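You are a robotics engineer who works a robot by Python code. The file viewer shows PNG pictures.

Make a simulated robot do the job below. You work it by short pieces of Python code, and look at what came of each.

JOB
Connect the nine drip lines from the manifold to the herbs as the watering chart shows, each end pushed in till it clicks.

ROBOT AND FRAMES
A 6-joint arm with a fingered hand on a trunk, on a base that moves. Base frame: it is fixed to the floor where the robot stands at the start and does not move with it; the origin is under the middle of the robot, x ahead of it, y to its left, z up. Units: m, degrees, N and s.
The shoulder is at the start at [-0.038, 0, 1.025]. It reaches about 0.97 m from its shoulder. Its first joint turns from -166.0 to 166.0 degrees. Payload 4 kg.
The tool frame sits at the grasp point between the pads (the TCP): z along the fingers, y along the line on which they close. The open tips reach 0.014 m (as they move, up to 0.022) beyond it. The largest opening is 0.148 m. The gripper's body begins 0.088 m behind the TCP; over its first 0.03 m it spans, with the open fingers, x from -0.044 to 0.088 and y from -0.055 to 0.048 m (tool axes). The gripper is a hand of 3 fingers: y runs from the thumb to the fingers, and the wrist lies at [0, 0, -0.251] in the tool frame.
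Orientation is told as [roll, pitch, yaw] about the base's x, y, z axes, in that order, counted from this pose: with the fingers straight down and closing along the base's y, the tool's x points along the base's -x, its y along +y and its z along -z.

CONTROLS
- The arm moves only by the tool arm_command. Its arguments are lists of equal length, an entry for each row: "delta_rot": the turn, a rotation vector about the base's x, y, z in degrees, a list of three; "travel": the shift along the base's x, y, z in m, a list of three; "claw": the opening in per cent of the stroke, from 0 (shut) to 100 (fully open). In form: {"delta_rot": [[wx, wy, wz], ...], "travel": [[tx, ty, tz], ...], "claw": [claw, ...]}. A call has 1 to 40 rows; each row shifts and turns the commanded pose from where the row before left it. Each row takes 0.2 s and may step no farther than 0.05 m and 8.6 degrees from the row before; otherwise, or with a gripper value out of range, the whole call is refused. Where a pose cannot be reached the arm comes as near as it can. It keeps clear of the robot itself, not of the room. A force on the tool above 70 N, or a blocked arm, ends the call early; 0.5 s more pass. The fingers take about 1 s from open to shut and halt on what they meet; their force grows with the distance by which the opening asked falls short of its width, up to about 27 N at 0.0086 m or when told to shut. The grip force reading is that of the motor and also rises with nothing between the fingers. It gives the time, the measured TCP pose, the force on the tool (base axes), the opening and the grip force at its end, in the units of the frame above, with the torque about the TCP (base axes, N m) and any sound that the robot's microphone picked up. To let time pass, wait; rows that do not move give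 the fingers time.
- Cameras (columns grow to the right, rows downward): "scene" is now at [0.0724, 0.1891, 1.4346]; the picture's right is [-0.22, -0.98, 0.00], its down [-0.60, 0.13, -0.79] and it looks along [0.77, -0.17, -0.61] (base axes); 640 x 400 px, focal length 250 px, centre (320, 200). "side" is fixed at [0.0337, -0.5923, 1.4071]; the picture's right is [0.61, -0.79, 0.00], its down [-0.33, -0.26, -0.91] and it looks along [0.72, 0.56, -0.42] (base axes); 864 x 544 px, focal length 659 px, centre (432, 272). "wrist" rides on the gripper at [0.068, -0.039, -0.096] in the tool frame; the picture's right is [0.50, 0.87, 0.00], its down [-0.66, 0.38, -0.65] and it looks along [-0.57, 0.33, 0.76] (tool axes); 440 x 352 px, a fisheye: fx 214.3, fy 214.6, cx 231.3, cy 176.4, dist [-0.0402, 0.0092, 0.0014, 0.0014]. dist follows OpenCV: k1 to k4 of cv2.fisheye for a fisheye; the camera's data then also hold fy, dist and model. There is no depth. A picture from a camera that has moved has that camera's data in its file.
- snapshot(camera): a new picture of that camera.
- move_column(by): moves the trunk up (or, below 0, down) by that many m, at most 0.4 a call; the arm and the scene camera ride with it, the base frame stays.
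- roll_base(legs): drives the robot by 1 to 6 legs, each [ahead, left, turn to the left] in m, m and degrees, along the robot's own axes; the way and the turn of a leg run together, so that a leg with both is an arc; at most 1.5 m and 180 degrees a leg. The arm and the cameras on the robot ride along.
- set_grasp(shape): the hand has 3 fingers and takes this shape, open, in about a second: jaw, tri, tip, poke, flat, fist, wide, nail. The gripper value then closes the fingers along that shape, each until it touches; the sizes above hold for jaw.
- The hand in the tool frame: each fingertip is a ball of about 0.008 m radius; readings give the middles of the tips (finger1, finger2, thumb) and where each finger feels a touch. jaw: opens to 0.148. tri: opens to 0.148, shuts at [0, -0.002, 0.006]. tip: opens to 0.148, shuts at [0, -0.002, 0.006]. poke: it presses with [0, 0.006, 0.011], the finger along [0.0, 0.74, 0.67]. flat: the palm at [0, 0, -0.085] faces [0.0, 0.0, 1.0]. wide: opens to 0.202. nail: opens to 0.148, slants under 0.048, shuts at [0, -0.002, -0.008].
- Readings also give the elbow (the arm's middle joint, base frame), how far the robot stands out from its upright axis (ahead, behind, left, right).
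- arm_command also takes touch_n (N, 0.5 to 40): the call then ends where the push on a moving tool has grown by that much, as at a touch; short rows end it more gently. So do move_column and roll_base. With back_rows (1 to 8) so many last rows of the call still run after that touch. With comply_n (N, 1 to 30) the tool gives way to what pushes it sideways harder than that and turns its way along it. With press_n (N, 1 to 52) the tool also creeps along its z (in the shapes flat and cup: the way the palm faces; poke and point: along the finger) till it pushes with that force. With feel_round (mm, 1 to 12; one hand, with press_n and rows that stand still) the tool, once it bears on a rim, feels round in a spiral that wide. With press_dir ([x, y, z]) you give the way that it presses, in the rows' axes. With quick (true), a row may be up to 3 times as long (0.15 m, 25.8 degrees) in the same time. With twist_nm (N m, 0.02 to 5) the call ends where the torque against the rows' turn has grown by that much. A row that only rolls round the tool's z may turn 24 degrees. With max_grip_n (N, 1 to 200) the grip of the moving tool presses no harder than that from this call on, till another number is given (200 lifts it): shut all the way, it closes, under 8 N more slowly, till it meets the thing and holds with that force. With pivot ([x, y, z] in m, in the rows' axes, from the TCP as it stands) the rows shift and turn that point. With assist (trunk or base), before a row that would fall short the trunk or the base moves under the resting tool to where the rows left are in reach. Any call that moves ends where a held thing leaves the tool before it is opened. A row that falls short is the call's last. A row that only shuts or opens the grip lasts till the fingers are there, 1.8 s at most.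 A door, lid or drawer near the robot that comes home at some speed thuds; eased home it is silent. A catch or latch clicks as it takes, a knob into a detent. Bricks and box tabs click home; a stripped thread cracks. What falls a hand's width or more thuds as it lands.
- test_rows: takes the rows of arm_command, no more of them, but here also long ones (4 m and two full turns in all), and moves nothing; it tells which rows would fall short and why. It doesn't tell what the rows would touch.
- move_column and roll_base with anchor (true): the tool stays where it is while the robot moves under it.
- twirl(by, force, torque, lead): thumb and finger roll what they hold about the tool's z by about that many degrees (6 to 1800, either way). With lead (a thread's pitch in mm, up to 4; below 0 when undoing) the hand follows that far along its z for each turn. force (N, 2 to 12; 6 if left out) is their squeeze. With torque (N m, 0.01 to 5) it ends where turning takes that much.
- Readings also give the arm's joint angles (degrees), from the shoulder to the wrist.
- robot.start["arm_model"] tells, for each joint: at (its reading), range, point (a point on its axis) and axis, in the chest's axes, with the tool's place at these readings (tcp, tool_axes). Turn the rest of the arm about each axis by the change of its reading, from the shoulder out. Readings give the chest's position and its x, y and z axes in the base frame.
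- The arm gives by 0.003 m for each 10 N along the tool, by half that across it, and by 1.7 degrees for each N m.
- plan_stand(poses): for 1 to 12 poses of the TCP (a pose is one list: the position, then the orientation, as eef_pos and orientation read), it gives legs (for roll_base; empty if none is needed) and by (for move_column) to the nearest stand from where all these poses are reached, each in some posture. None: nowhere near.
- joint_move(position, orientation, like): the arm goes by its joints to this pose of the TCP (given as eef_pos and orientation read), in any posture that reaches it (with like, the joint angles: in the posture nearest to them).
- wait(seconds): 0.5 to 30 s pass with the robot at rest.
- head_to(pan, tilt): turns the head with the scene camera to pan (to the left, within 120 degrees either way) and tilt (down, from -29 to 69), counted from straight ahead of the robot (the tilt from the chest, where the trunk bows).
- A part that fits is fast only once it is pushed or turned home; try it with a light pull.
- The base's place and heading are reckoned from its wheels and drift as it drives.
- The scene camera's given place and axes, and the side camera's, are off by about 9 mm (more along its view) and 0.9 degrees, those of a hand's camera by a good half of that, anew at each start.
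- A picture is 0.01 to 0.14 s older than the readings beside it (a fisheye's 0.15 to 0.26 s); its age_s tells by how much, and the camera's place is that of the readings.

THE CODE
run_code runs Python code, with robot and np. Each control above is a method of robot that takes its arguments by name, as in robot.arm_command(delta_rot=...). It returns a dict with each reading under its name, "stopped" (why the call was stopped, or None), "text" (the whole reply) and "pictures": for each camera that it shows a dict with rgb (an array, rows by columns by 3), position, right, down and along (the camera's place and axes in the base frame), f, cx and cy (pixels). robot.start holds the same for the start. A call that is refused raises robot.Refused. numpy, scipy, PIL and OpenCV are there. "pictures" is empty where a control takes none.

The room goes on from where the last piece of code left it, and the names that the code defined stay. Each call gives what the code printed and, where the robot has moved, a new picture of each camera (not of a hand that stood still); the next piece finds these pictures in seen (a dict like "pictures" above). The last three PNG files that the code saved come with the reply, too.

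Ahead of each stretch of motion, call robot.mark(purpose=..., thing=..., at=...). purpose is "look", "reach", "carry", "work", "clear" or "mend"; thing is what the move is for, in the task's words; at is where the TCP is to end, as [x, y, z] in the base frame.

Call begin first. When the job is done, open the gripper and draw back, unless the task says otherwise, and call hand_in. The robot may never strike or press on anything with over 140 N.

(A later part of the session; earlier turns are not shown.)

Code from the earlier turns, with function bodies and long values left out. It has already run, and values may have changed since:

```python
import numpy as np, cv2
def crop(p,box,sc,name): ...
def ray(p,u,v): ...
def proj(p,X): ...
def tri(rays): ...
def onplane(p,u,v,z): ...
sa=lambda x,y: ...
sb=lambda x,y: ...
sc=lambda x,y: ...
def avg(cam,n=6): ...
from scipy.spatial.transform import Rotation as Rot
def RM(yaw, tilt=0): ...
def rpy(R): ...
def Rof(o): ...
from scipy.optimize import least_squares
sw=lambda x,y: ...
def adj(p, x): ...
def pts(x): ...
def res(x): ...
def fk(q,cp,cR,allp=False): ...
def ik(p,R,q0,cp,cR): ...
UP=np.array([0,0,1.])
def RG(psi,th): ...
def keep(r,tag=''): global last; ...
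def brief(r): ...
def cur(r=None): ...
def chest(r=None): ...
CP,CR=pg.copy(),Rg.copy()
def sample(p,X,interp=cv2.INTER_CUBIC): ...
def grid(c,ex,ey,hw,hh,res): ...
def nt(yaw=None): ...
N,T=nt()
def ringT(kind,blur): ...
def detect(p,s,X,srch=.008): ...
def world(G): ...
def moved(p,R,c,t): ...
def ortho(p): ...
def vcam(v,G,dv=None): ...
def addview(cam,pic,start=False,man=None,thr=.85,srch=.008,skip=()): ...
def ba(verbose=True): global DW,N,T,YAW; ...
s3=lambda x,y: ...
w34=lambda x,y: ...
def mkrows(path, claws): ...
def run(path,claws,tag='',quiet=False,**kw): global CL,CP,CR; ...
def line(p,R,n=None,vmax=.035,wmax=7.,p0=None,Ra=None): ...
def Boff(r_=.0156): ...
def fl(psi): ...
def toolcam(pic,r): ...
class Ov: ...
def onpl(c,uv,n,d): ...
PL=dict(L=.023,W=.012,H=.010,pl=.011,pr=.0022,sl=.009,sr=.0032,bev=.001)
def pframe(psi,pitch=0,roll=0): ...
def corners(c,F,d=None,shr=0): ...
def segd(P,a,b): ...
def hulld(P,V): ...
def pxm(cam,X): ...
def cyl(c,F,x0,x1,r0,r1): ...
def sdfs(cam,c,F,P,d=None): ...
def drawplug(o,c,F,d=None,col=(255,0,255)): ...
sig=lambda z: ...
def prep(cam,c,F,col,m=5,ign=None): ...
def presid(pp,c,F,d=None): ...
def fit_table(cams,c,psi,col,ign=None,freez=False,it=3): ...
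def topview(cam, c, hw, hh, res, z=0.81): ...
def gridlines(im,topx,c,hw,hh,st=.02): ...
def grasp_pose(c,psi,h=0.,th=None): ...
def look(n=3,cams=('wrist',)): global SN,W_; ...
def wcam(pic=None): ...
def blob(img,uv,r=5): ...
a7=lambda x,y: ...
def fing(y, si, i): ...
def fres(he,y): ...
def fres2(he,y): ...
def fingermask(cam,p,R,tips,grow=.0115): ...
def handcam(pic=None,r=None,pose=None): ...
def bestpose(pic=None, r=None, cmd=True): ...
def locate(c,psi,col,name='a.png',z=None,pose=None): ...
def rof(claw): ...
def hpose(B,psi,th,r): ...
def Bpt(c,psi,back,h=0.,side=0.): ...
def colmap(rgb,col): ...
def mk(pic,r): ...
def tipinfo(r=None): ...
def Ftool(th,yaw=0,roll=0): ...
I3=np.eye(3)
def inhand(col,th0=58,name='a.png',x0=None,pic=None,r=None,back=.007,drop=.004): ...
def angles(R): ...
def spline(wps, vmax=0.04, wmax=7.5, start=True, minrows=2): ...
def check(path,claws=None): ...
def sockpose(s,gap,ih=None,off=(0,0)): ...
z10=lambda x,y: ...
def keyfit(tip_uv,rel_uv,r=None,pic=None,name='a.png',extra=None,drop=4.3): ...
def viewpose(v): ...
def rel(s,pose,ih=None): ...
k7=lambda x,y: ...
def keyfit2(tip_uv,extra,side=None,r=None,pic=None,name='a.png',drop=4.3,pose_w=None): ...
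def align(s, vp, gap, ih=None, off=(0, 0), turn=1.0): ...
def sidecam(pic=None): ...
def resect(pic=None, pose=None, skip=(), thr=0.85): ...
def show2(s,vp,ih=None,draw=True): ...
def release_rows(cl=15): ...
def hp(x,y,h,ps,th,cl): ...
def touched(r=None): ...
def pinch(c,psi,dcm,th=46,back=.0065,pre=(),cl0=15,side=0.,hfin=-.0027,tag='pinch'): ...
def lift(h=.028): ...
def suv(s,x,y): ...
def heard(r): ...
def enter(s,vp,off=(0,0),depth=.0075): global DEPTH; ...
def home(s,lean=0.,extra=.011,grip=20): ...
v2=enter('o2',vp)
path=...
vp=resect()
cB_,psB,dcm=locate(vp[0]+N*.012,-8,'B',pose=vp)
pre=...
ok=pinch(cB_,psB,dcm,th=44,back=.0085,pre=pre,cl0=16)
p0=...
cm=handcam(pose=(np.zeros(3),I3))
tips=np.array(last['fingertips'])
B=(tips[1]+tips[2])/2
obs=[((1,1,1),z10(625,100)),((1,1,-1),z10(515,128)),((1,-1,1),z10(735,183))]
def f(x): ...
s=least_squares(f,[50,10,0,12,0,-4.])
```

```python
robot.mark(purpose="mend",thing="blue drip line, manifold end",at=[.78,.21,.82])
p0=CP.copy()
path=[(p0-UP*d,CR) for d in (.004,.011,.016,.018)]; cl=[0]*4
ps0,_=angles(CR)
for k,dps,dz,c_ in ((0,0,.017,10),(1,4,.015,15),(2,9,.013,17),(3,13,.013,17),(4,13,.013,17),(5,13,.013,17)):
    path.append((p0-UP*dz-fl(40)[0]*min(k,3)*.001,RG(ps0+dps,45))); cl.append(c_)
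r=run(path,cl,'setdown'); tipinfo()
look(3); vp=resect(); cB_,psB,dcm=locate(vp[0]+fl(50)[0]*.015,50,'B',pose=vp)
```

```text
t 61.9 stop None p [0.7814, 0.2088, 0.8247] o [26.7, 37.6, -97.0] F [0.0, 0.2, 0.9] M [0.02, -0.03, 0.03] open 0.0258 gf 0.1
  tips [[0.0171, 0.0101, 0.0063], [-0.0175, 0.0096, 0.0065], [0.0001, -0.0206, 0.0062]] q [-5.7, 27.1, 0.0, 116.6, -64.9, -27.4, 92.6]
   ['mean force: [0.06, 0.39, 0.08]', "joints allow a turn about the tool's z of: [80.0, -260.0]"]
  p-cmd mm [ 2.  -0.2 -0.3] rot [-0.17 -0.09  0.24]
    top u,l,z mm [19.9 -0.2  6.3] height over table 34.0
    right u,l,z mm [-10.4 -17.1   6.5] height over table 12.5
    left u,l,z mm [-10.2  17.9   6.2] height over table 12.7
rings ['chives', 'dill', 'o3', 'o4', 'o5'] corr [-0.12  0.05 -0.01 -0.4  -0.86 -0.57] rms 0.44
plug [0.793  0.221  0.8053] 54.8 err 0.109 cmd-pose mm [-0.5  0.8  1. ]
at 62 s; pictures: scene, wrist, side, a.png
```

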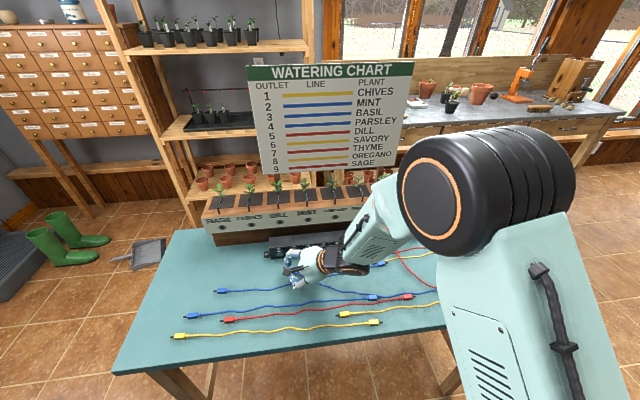

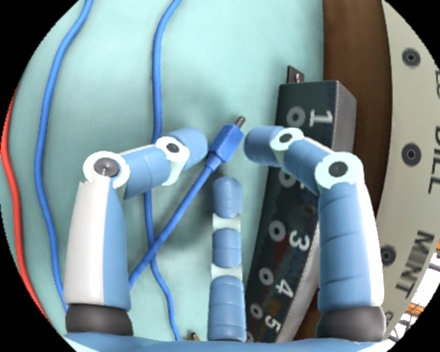

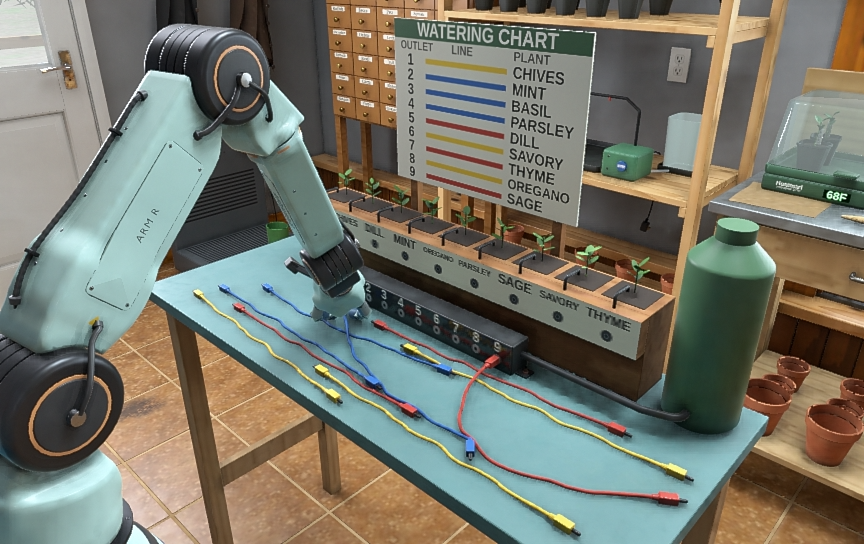

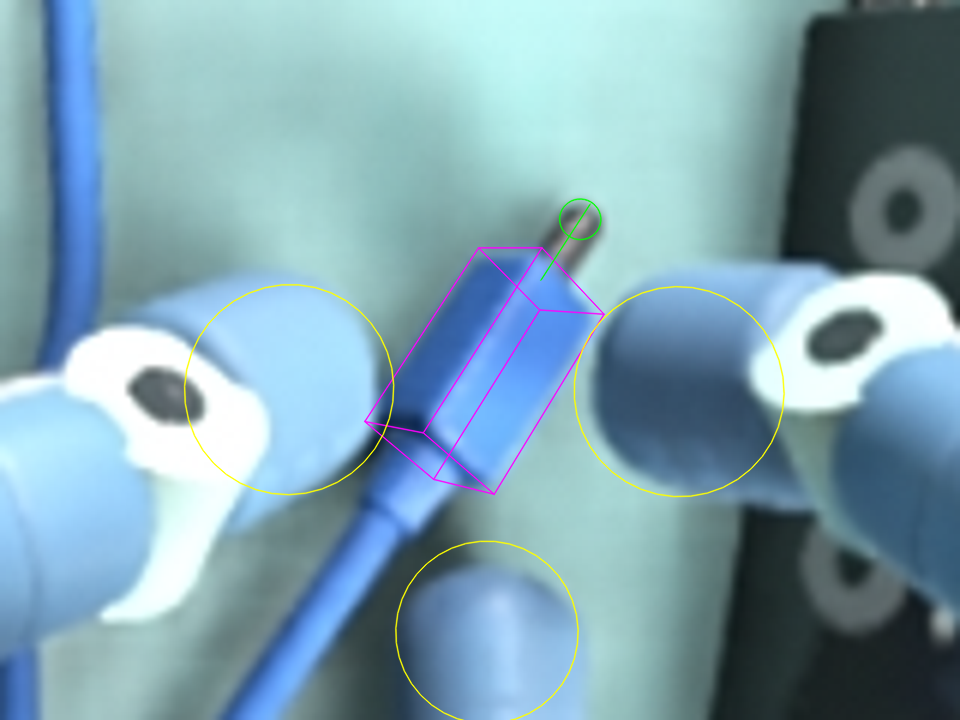

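```python
def tripod(r=None):
    r=r or last; t=r.get('touch'); return touched(r) and t[0] is not None
def pinch(c,psi,dcm,th=44,back=.0058,pre=(),cl0=17,side=0.,h0=-.002,hfin=-.003,tag='pinch',precl=None):
    path=list(pre); cl=list(precl) if precl is not None else [cl0]*len(path)
    P=lambda h,rr: hpose(Bpt(c,psi,back,h,side)+dcm,psi,th,rr)
    # the wrist stays over the same spot; only its height changes
    pf,Rg=P(hfin,.0162); ps_=pf.copy(); ps_[2]=P(h0,rof(cl0))[0][2]
    for k,c_ in ((-.6,cl0),(0,cl0),(0,cl0),(.35,12),(.7,7),(1,2),(1,0),(1,0),(1,0)):
        path.append((ps_+(pf-ps_)*k,Rg)); cl.append(c_)
    r=run(path,cl,tag,max_grip_n=8); tipinfo()
    for i in range(3):
        if touched() and i>0: break
        r=run([(CP+UP*(.0005 if i==0 else 0),CR)]*2,[0,0],tag,quiet=True,max_grip_n=10); print('gf',r['gripper_force'],'F',r['ft_force'],'open',r['opening']); tipinfo()
    return touched()
pre=[hpose(Bpt(cB_,psB,b,h)+dcm,ps_,44,rof(17)) for b,h,ps_ in ((.012,.002,48),(.008,.001,53))]
ok=pinch(cB_,psB,dcm,pre=pre); print(ok)
look(3); Ov(handcam(),(165,115,275,205),10).save('a.png')
```

```text
t 64.8 stop None p [0.7899, 0.2177, 0.8177] o [25.8, 36.8, -86.6] F [0.8, 0.3, 1.8] M [0.05, -0.02, -0.02] open 0.0166 gf 7.9
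  tips [[0.0055, 0.0032, 0.0002], [-0.0099, 0.008, 0.0047], [-0.001, -0.0131, 0.0032]] q [-4.0, 30.6, 0.0, 109.1, -87.1, -31.6, 104.8]
   ['mean force: [0.59, 0.08, 1.19]', 'touch: [[0.0008, 0.0053, 0.0105], [-0.0079, 0.0031, 0.0036], [-0.0029, -0.0078, 0.0048]]', "joints allow a turn about the tool's z of: [60.0, -270.0]"]
  p-cmd mm [-0.2 -0.8 -0.1] rot [-0.18 -0.03 -0.15]
    top u,l,z mm [ 6.4 -0.   0.2] height over table 21.7
    right u,l,z mm [ -4.6 -11.9   4.7] height over table 10.9
    left u,l,z mm [-7.4 10.8  3.2] height over table 9.9
    touch top [ 3.3 -4.2 10.5] height 12.2
    touch right [-5.3 -6.6  3.6] height 11.2
    touch left [-6.4  5.3  4.8] height 9.5
gf 9.9 F [0.6, 0.1, 1.6] open 0.0146
    top u,l,z mm [ 5.4 -0.1  1.4] height over table 20.5
    right u,l,z mm [ -5.7 -12.4   4.2] height over table 10.9
    left u,l,z mm [-6.2 12.   4.8] height over table 10.0
    touch top [ 2.7 -2.7  9.8] height 12.6
    touch right [-5.3 -6.3  4.4] height 11.0
    touch left [-6.7  4.8  5.1] height 9.5
True
at 66 s; pictures: scene, wrist, side, a.png
```

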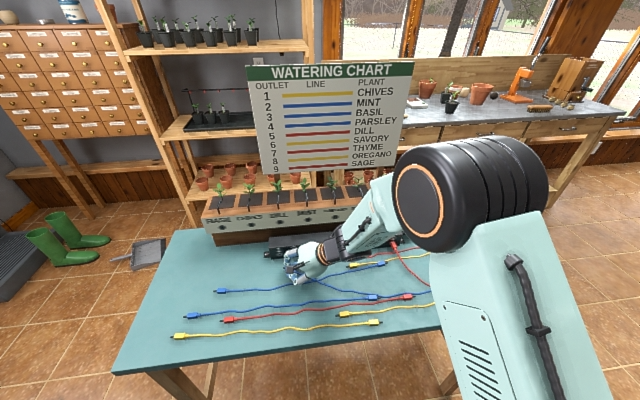

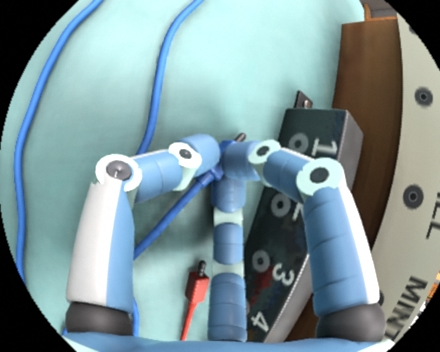

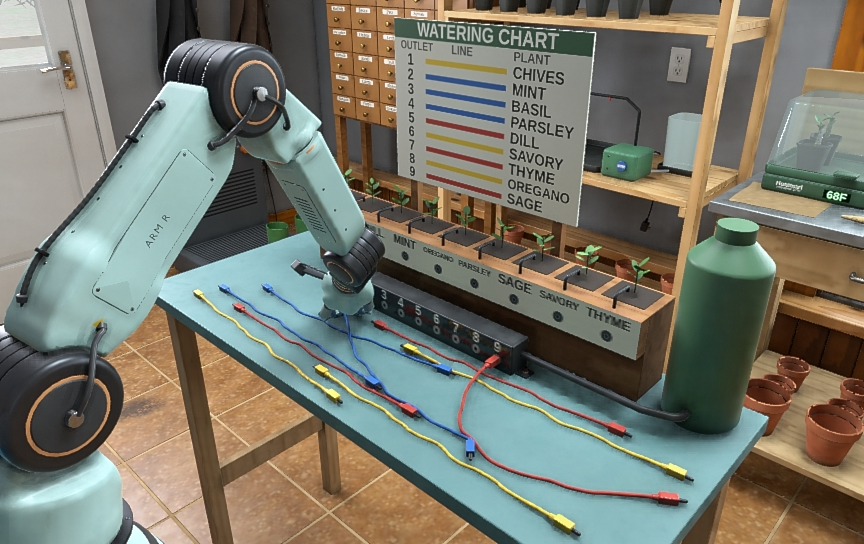

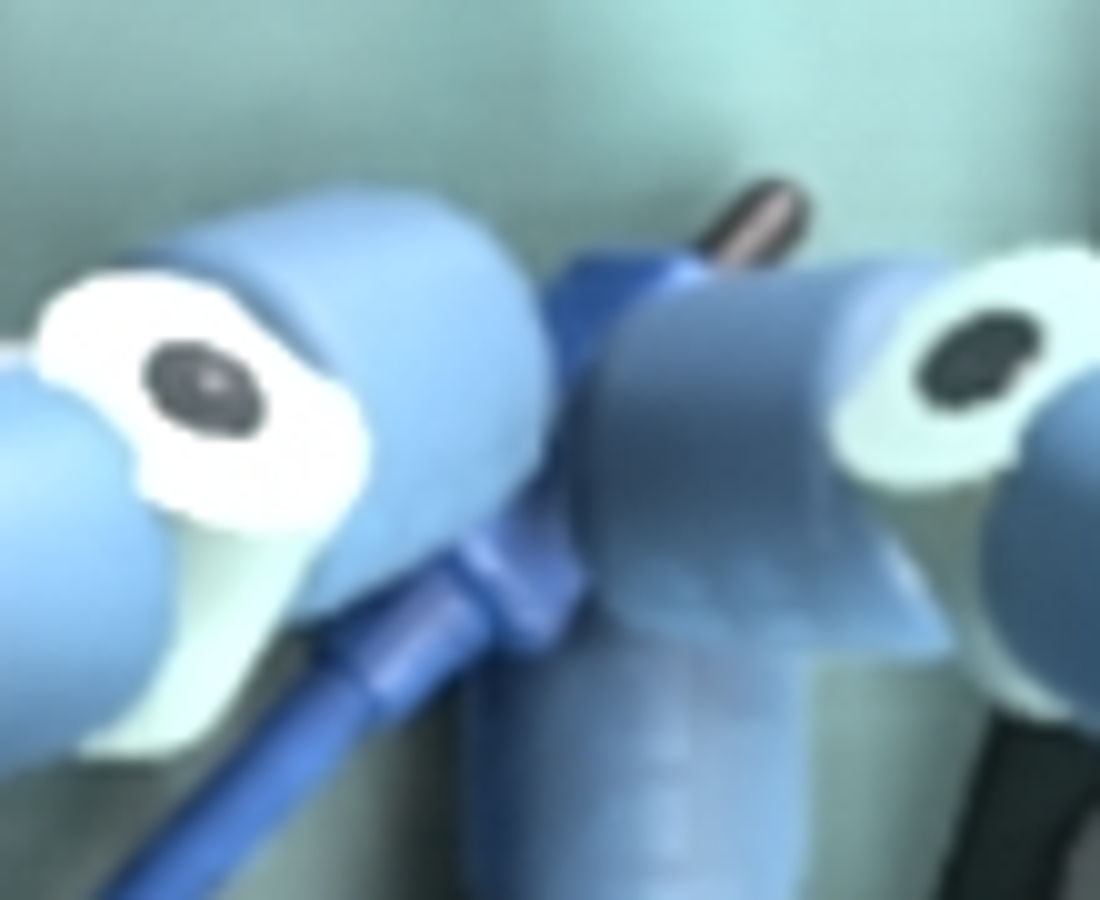

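```python
robot.mark(purpose="carry",thing="blue drip line, manifold end, to outlet 2",at=[float(v) for v in DW['o2']-N*.02+UP*.012])
p0=CP.copy()
r=run([(p0+UP*d-N*b,CR) for d,b in ((.002,0),(.005,0),(.010,.001),(.016,.002),(.020,.003),(.020,.003),(.020,.003))],[0]*7,'lift'); tipinfo()
look(3); Ov(handcam(),(165,115,275,205),10).save('a.png')
```

```text
t 67.2 stop None p [0.7869, 0.2171, 0.8385] o [25.8, 36.7, -86.6] F [-0.9, 0.5, 0.0] M [-0.04, 0.01, 0.02] open 0.0147 gf 9.9
  tips [[0.0032, 0.0026, 0.0006], [-0.0106, 0.0069, 0.0037], [0.0006, -0.0135, 0.0048]] q [-4.1, 27.9, 0.0, 109.7, -90.4, -31.5, 108.8]
   ['mean force: [0.28, 0.19, -0.12]', 'touch: [[-0.0012, 0.0038, 0.0082], [-0.0076, 0.002, 0.0042], [-0.0026, -0.0078, 0.0061]]', "joints allow a turn about the tool's z of: [60.0, -280.0]"]
  p-cmd mm [-0.2 -1.6  0.2] rot [-0.28 -0.04 -0.15]
    top u,l,z mm [ 4.1 -0.7  0.6] height over table 40.6
    right u,l,z mm [ -5.7 -11.3   3.7] height over table 31.6
    left u,l,z mm [-6.2 12.   4.8] height over table 30.4
    touch top [ 0.9 -3.9  8.2] height 32.9
    touch right [-5.6 -5.5  4.2] height 31.3
    touch left [-6.2  5.5  6.1] height 29.5
at 67 s; pictures: scene, wrist, side, a.png
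```

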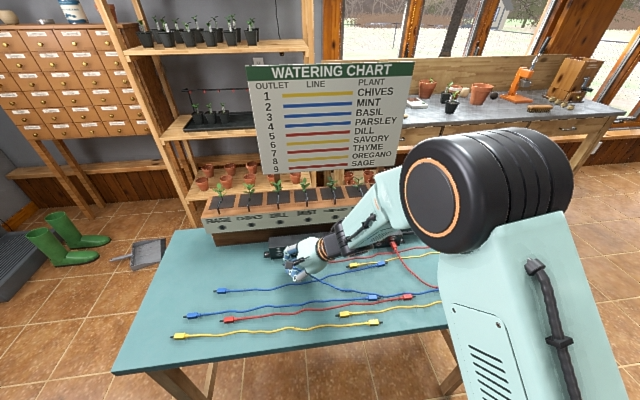

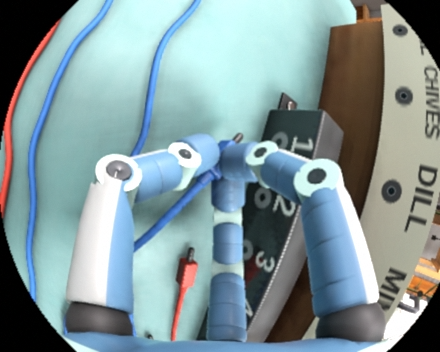

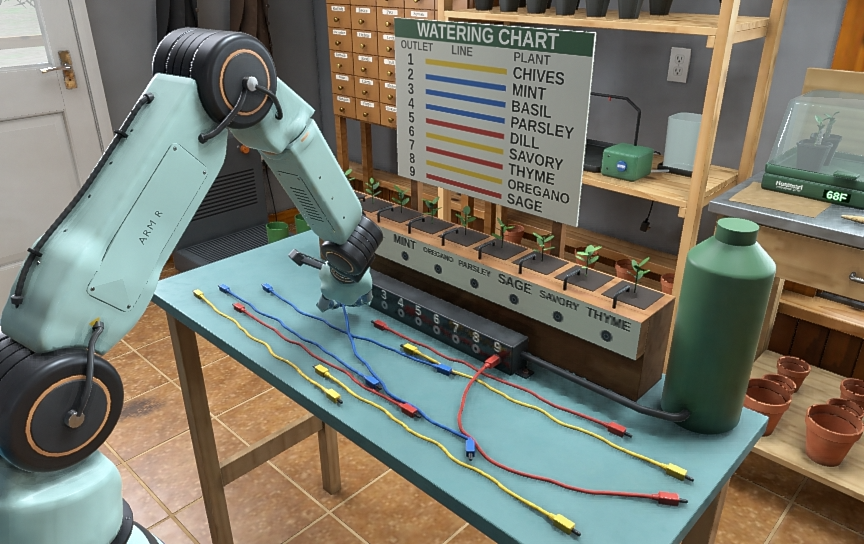

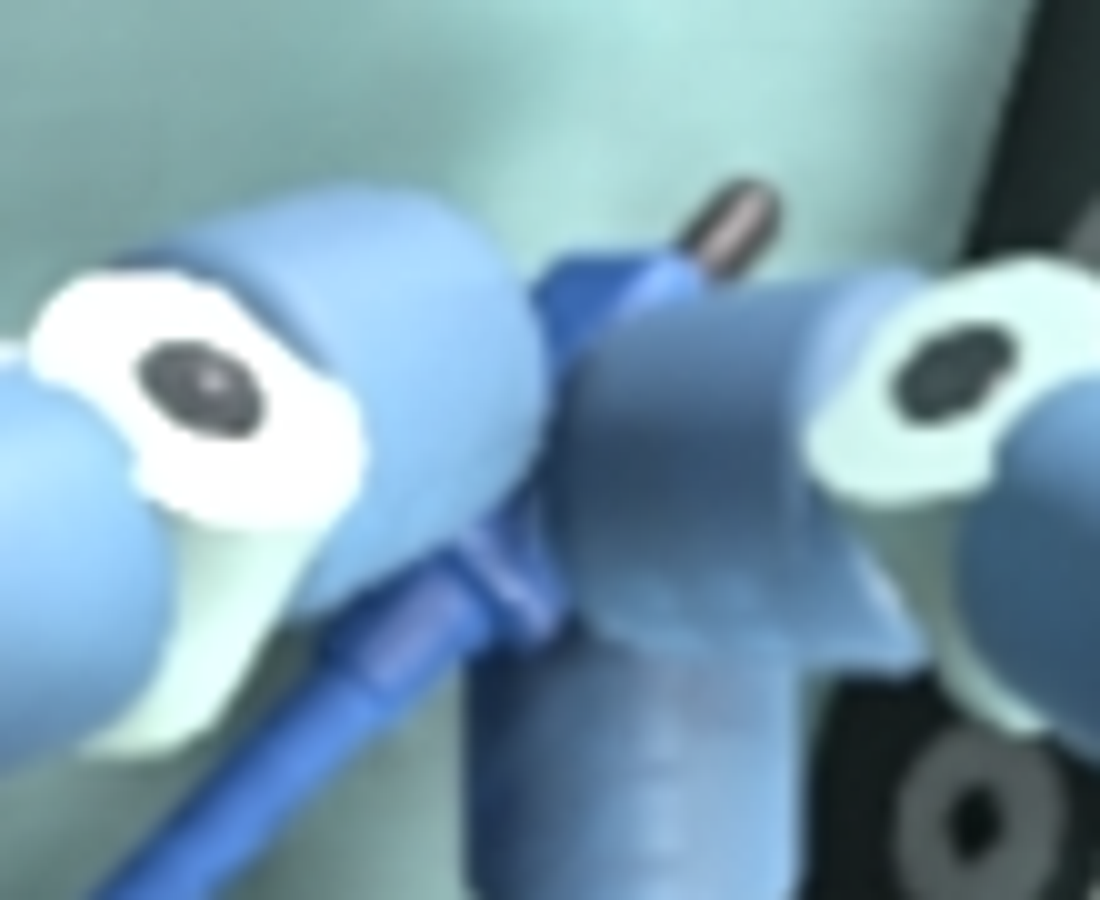

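```python
IH=keyfit2(z10(742,215),[((1,1,1),z10(690,258)),((1,1,-1),z10(562,262)),((-1,1,1),z10(462,533)),((-1,-1,1),z10(545,637))],drop=4.3,name='c.png')
def approach(s,gap=.005,via=None,dcm_=None,wmax=6.5,vmax=.04):
    global vp
    d_=dcm if dcm_ is None else dcm_
    pg,ps,th=sockpose(s,gap); pg=pg+d_
    path=spline((via(pg,ps,th) if via else [])+[(pg-N*.010,ps,th),(pg,ps,th)],wmax=wmax,vmax=vmax); check(path)
    r=run(path+[path[-1]]*2,[0]*(len(path)+2),'carry'); tipinfo()
    look(3,('wrist','side')); vp=resect(); rel(s,vp); show2(s,vp); Ov(handcam(),(165,115,275,205),10).save('a.png')
dcm=np.array([-.001,0,.001])
approach('o2',.006,via=lambda pg,ps,th:[(pg-N*.014+UP*.002,20,th)])
```

```text
in hand: th,yaw,roll,fwd,left,up [51.8 -1.7  3.5  7.2 -0.4 -3.1] sd [1.2 1.  3.3 0.5 0.5 0.8] res [-0.1  0.2 -0.8 -0.4  0.6 -1.1 -0.3 -0.8  0.3  1.2 -0.4 -0.4  0.4  0.  -0.7  0.8] tip u,l,z [10.2 -0.8 29.9]
12 rows: every row is in reach
fingertips at the last pose, as now bent (base frame): [[0.808, 0.201, 0.834], [0.803, 0.191, 0.825], [0.805, 0.214, 0.824]]
  qmin [-24.  26.   0. 111. -86. -37.  36.] qmax [ -4.  29.   0. 124.  44. -30. 106.] max step [ 3.  1.  0.  3. 16.  1. 10.]
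t 70.1 stop None p [0.8031, 0.2024, 0.8319] o [32.2, 42.7, -140.6] F [-0.3, -0.5, -0.6] M [0.02, 0.0, 0.01] open 0.0144 gf 9.8
  tips [[0.0038, 0.0033, 0.0017], [-0.0106, 0.0069, 0.0037], [-0.0004, -0.0124, 0.0038]] q [-23.2, 29.1, 0.0, 118.4, 43.3, -35.2, 36.3]
   ['mean force: [0.17, 0.07, -0.33]', 'touch: [[-0.0013, 0.0037, 0.0089], [-0.0081, 0.0017, 0.0036], [-0.0031, -0.0088, 0.0035]]', "joints allow a turn about the tool's z of: [130.0, -210.0]"]
  p-cmd mm [-0.9  0.2 -0.4] rot [0.01 0.26 0.18]
    top u,l,z mm [ 4.9 -1.   1.7] height over table 34.4
    right u,l,z mm [ -5.7 -11.3   3.7] height over table 24.8
    left u,l,z mm [-6.5 10.5  3.8] height over table 24.1
    touch top [ 0.7 -3.9  8.9] height 26.6
    touch right [-6.2 -5.5  3.6] height 24.5
    touch left [-7.1  6.1  3.5] height 23.9
rings ['dill', 'mint', 'oreg', 'pars', 'sage', 'o1'] corr [-0.11  0.08 -0.    0.7  -0.13 -1.18] rms 0.52
o2 tip: gap 7.0 right 0.5 up -0.4 mm; axis right -0.2 up -0.3 deg
wrist origin (185, 95) x10; side origin (np.int64(338), np.int64(276)) x20 from column 900
at 70 s; pictures: scene, wrist, side, c.png, b.png, a.png
```

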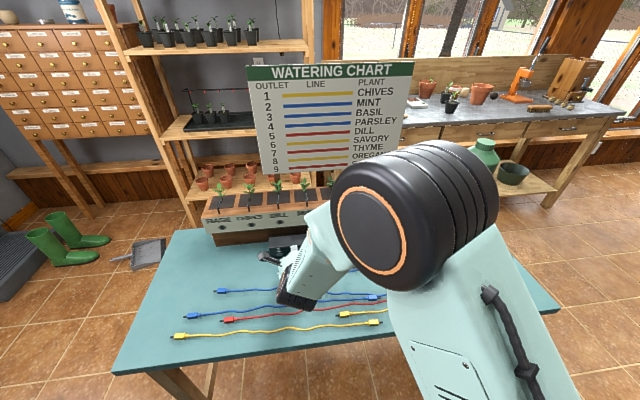

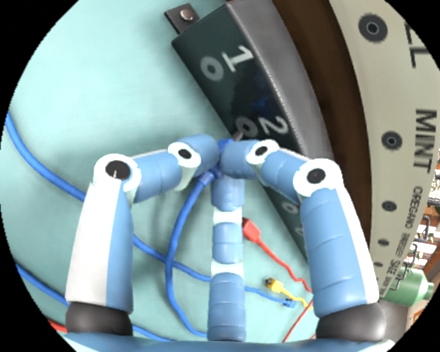

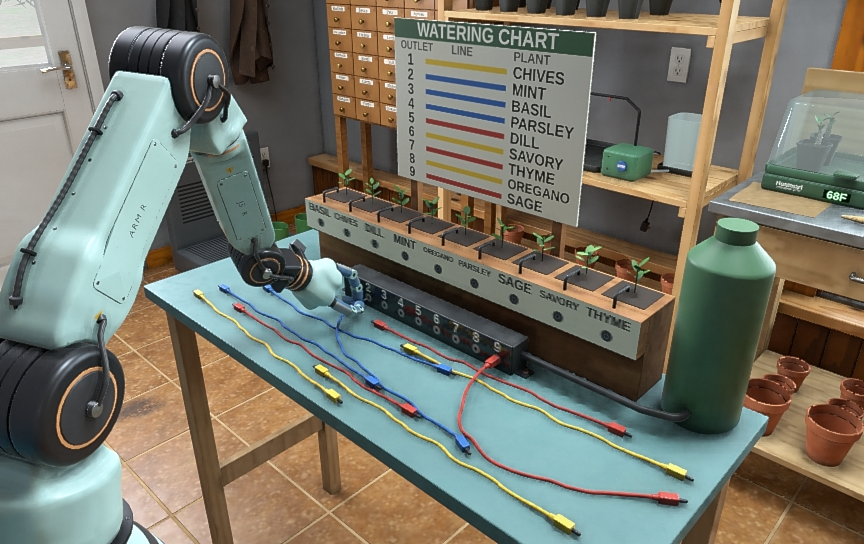

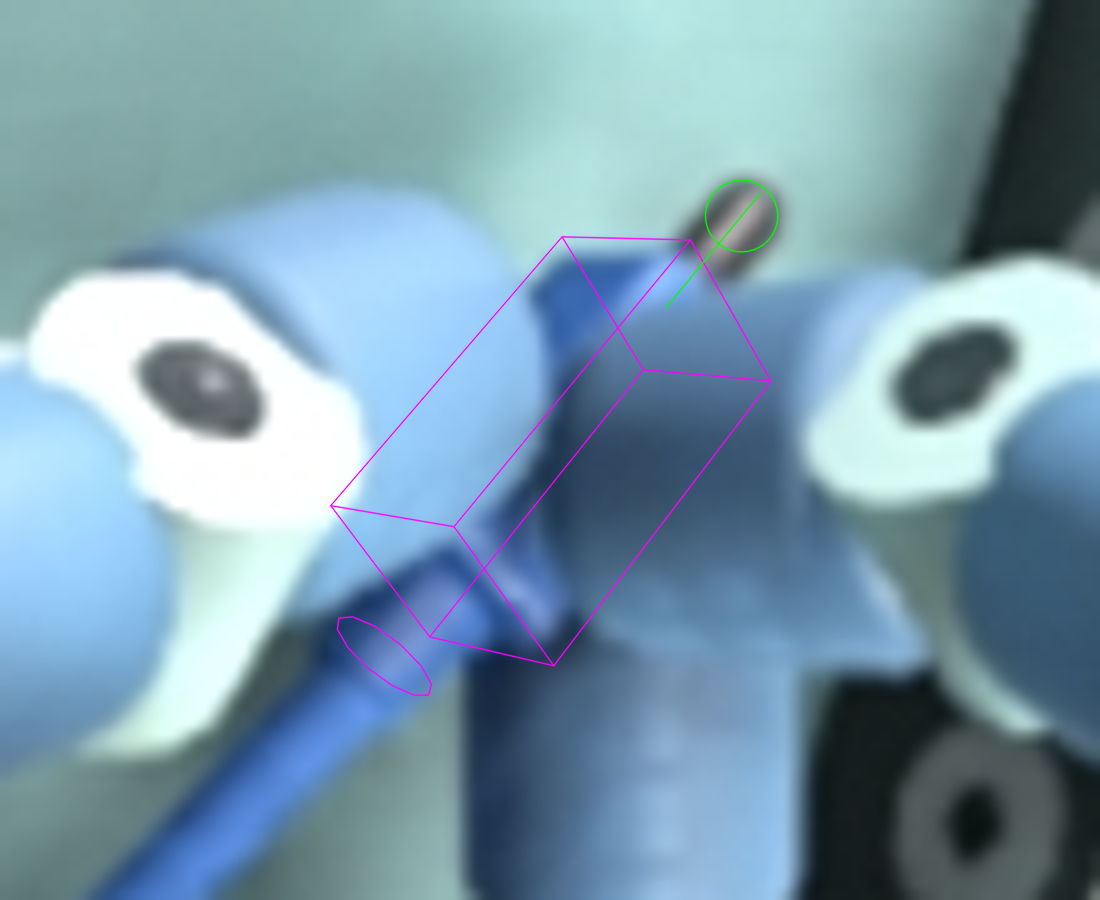

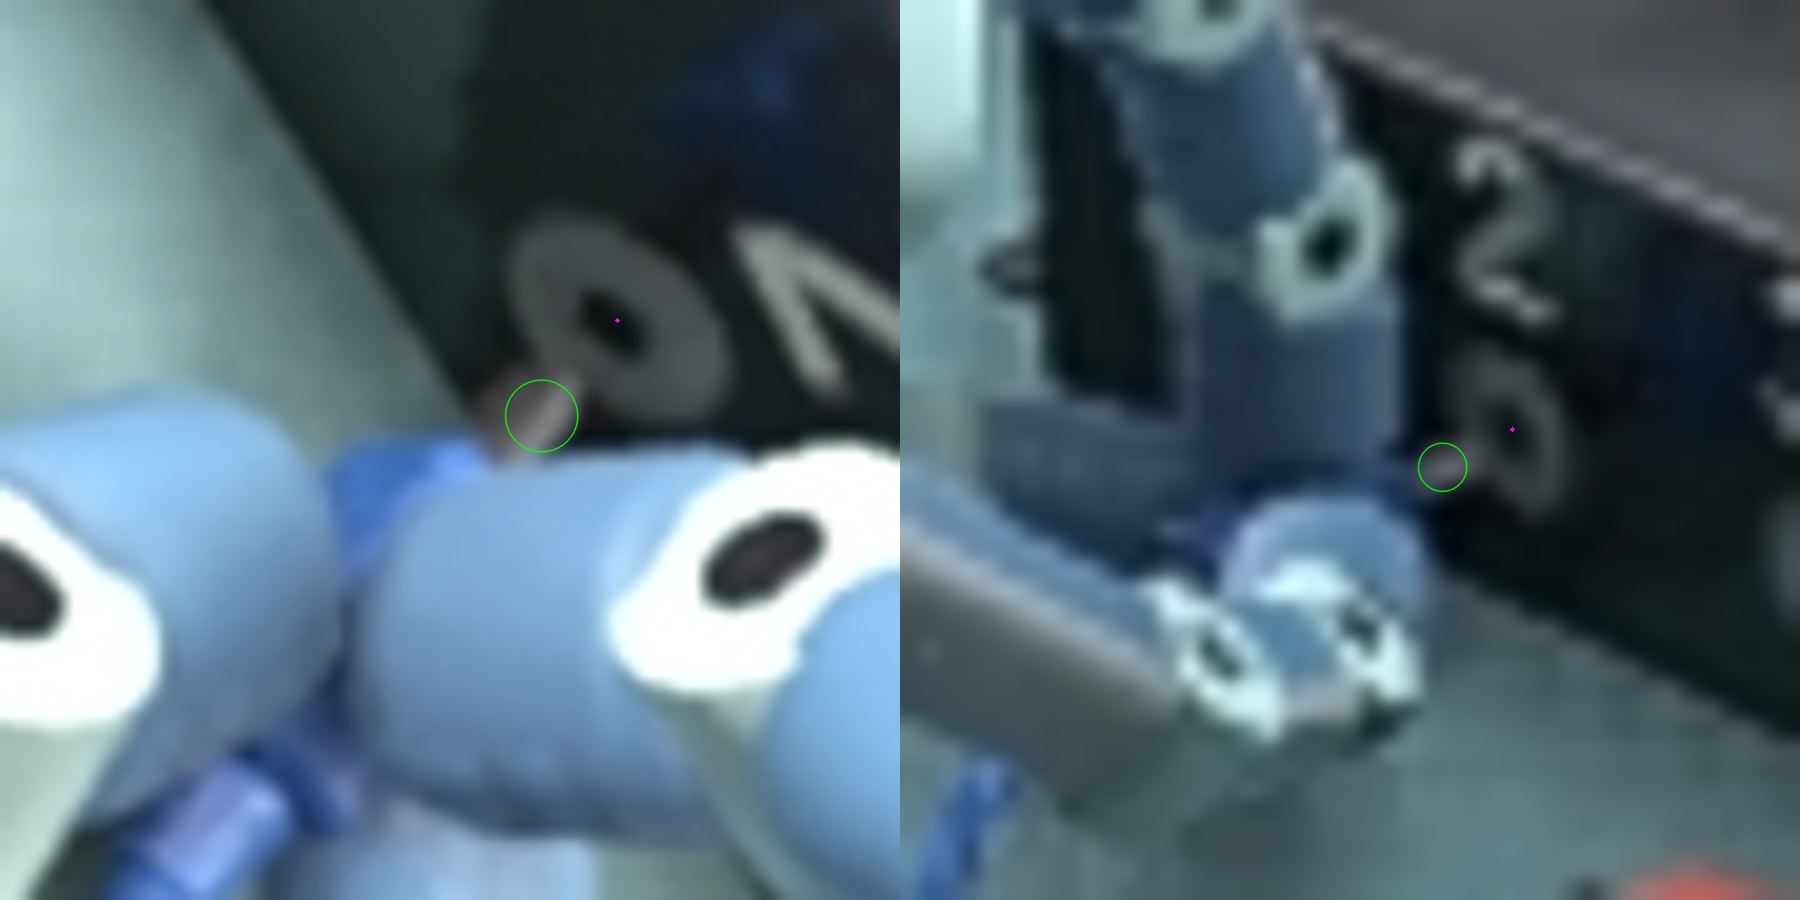

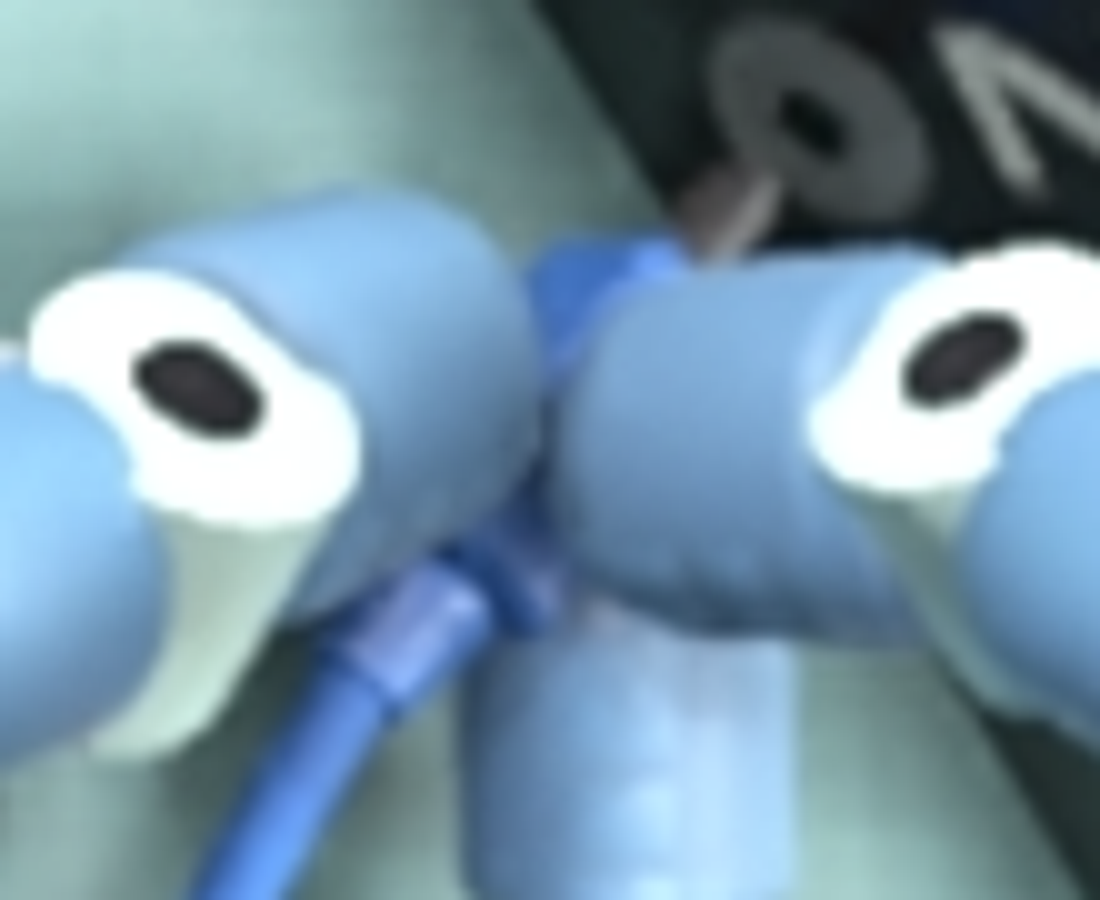

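```python
def fixhole(s,vp,uv):
    # shift the tool pose so that this socket's centre falls on the pixel where it is seen
    cm=handcam(pose=vp); o,d=ray(cm,*uv); X=o+d*((DW[s]-o)@d); print('hole shift mm',np.round((DW[s]-X)*1000,2)); return vp[0]+(DW[s]-X),vp[1]
vp=fixhole('o2',vp,z10(812,122))
IH=keyfit2(z10(737,199),[((1,1,1),z10(683,247)),((1,1,-1),z10(555,246)),((-1,-1,1),z10(545,628))],side=suv('o2',1447,465),pose_w=vp,name='c.png'); rel('o2',vp)
def enter(s,vp,off=(0,0),depth=.0075,turn=0.):
    global DEPTH
    pg,Rg=align(s,vp,.0025,off=off,turn=turn); pe=pg+N*(.0025+depth)
    path=[(pg-N*.001,Rg),(pg,Rg)]+[(pg+(pe-pg)*k,Rg) for k in (.25,.5,.75,1.)]
    r=run(path,[0]*len(path),'enter',touch_n=4); tipinfo(); look(2,('wrist','side')); v2=resect(); t=rel(s,v2); DEPTH=float(t@N)
    o=Ov(handcam(pose=v2),(165,115,275,205),10); o.dot(DW[s]); drawplug(o,v2[0]+v2[1]@IH['c'],v2[1]@IH['F']); o.save('a.png'); return v2
robot.mark(purpose="work",thing="blue drip line into outlet 2",at=[float(v) for v in cur()[0]+N*.018])
v2=enter('o2',vp)
```

```text
hole shift mm [ 0.23 -0.11  0.27]
in hand: th,yaw,roll,fwd,left,up [51.1 -0.2  3.3  8.6  0.1 -4.4] sd [1.5 1.1 3.7 0.4 0.5 0.8] res [-0.1  0.2  0.2  0.1 -0.7 -0.6  0.9 -0.8  0.2  0.8 -0.4 -0.1  0.4  0.3  0.2 -0.1] tip u,l,z [10.3 -0.1 31.1]
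o2 tip: gap 5.9 right -0.1 up -0.9 mm; axis right -1.7 up 0.4 deg
t 72.2 stop stopped in row 6: the force on the tool changed by as much as was asked; the commanded pose now lies on the row's line, as far along as the tool got p [0.8155, 0.2007, 0.833] o [32.2, 42.7, -140.5] F [0.1, 0.6, 0.6] M [-0.01, 0.02, -0.01] open 0.0146 gf 10.2
  tips [[0.0027, 0.0023, 0.0006], [-0.0114, 0.0061, 0.0034], [-0.0002, -0.0139, 0.0047]] q [-22.6, 29.5, 0.0, 116.6, 43.7, -34.0, 35.1]
   ['touch: [-, [-0.0077, 0.0021, 0.0033], [-0.0027, -0.0087, 0.0054]]', "joints allow a turn about the tool's z of: [130.0, -200.0]", "stopped in row 6: the force on the tool changed by as much as was asked; the commanded pose now lies on the row's line, as far along as the tool got"]
  p-cmd mm [-1.8 -0.2 -0.1] rot [0.01 0.26 0.28]
    top u,l,z mm [ 3.5 -0.6  0.6] height over table 35.1
    right u,l,z mm [ -6.8 -11.    3.4] height over table 25.2
    left u,l,z mm [-7.1 11.9  4.7] height over table 24.2
    touch right [-5.6 -5.7  3.3] height 26.2
    touch left [-6.7  6.2  5.4] height 24.1
rings ['dill', 'mint', 'oreg', 'pars', 'o1'] corr [-0.12 -0.01 -0.06 -0.09 -0.2  -0.04] rms 0.31
o2 tip: gap -4.6 right -0.1 up 1.1 mm; axis right -1.8 up 0.5 deg
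at 72 s; pictures: scene, wrist, side, c.png, a.png
```

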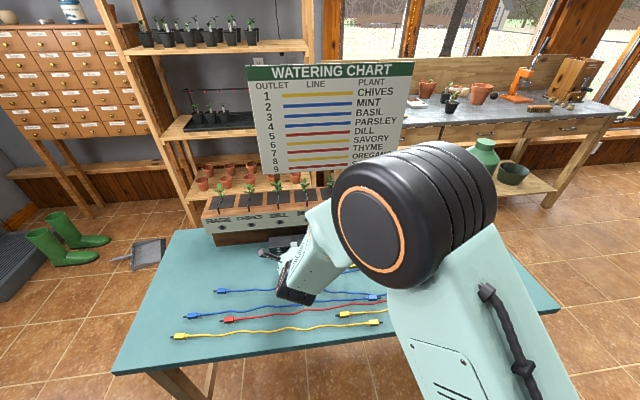

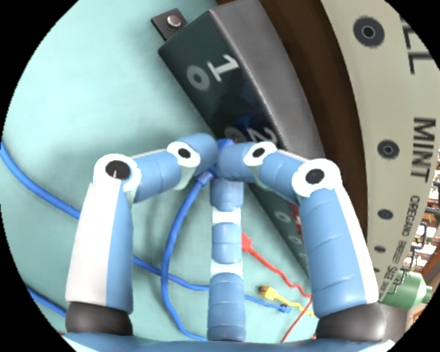

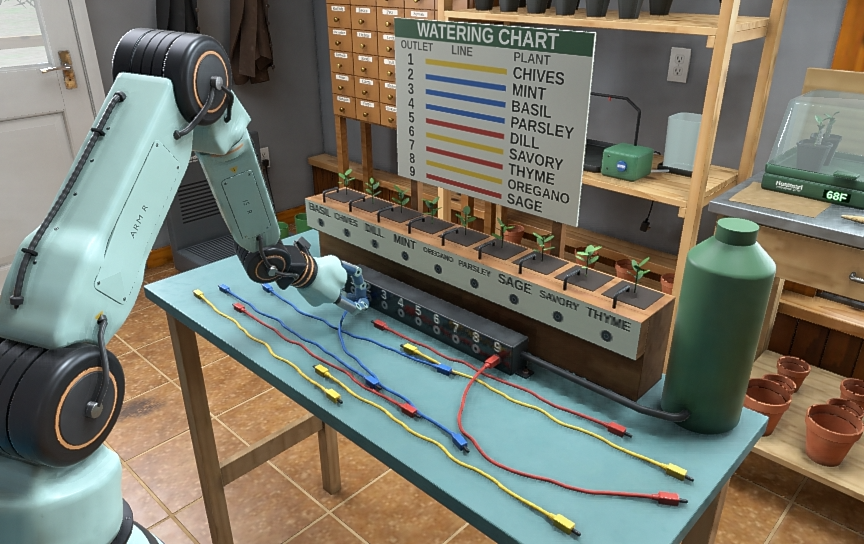

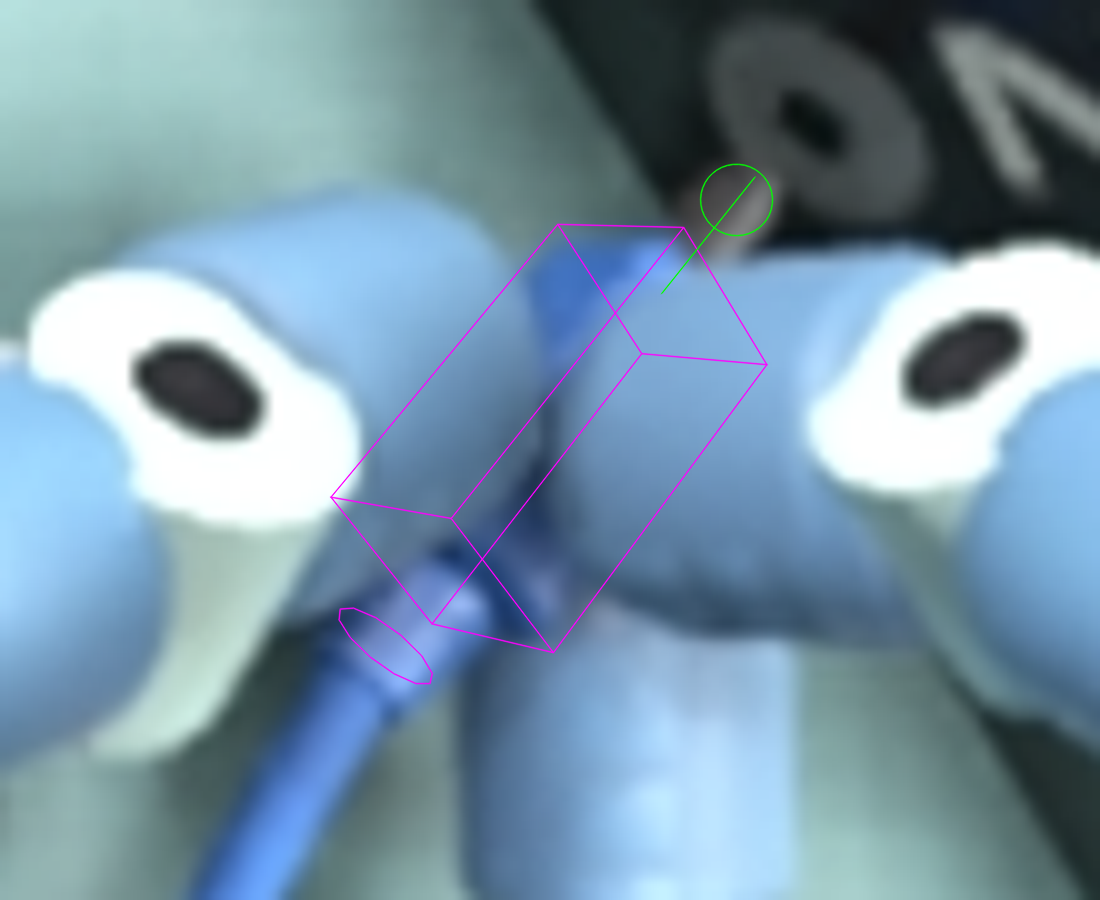

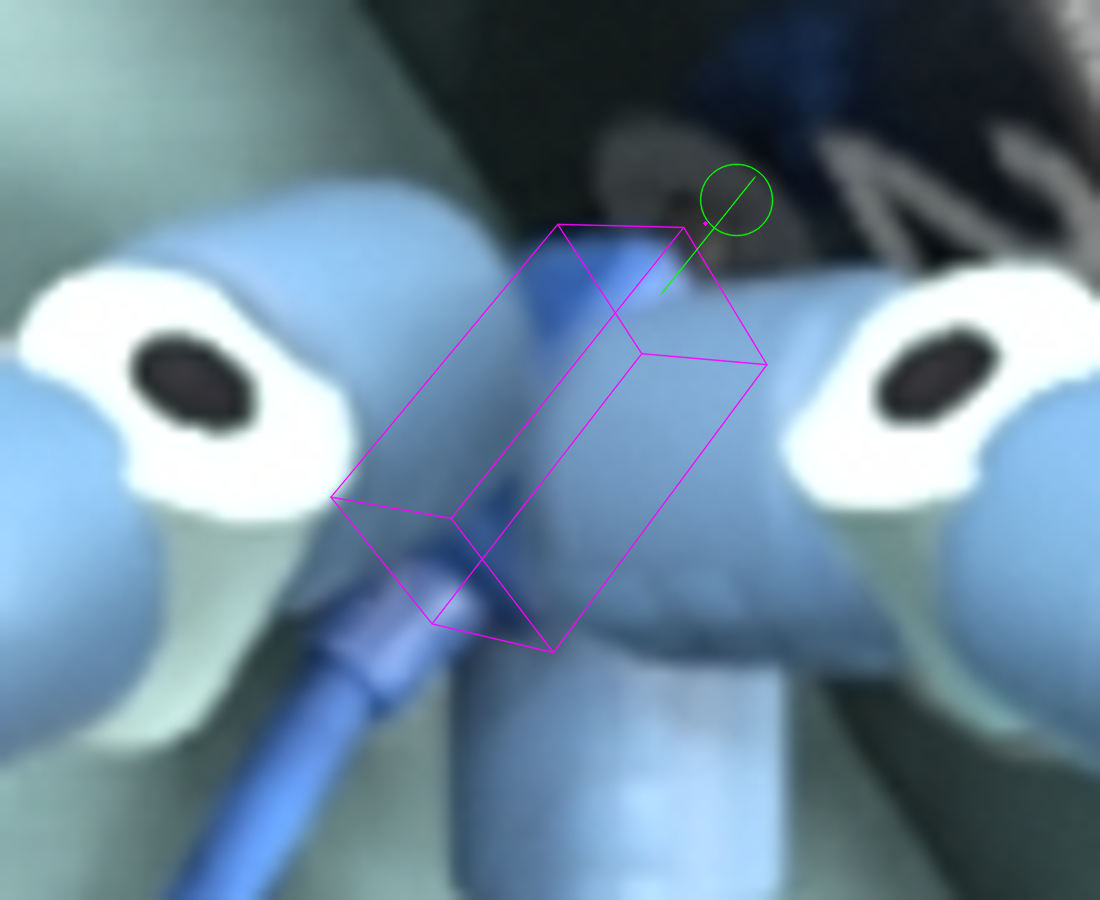

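```python
def home(s,lean=0.,over=.0075,grip=18,dz=-.0008):
    p0,R_=CP.copy(),CR.copy(); tips=np.array(last['fingertips']); Bt=(tips[1]+tips[2])/2; B=p0+R_@Bt; path=[]
    d=.0112+over-min(DEPTH,.008)
    for k in (.15,.35,.55,.75,.9,1.):
        Rn=Rot.from_rotvec(T*np.radians(lean*min(1,k/.7))).as_matrix()@R_; path.append((B+N*d*k+UP*dz*min(1,k*3)-Rn@Bt,Rn))
    r=run(path,[0]*len(path),'home',max_grip_n=grip); tipinfo(); print('HEARD',heard(r))
    look(2,('wrist',)); v3=resect(); rel(s,v3); o=Ov(handcam(pose=v3),(165,115,275,205),10); o.dot(DW[s]); o.save('a.png')
    return heard(r)
home('o2',lean=3)
```

```text
t 73.8 stop None p [0.823, 0.2007, 0.8334] o [35.4, 44.5, -138.4] F [-11.6, 3.5, 4.2] M [-0.03, 0.06, 0.04] open 0.0163 gf 18.2
  tips [[0.002, 0.0005, -0.0004], [-0.0114, 0.0061, 0.0034], [0.0005, -0.0138, 0.0044]] q [-22.6, 31.2, 0.0, 115.8, 41.4, -37.4, 37.0]
   ['touch: [[-0.0008, -0.0018, 0.0067], [-0.0081, 0.0007, 0.0038], [-0.0025, -0.009, 0.0036]]', "joints allow a turn about the tool's z of: [130.0, -210.0]", 'heard: snap']
  p-cmd mm [-6.1  1.3  1.1] rot [-0.31  0.11 -0.12]
    top u,l,z mm [ 2.   0.6 -0.4] height over table 34.9
    right u,l,z mm [ -6.8 -11.    3.4] height over table 25.7
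    left u,l,z mm [-6.5 12.2  4.4] height over table 25.2
    touch top [-1.6  1.2  6.7] height 27.9
    touch right [-6.7 -4.7  3.8] height 25.5
    touch left [-6.7  6.5  3.6] height 25.5
HEARD snap
rings ['dill', 'mint', 'oreg', 'pars', 'o1'] corr [-0.11  0.09  0.13  0.19 -0.99 -1.25] rms 0.67
o2 tip: gap -13.4 right -0.4 up 2.7 mm; axis right -1.8 up 3.3 deg
at 74 s; pictures: scene, wrist, side, a.png
```

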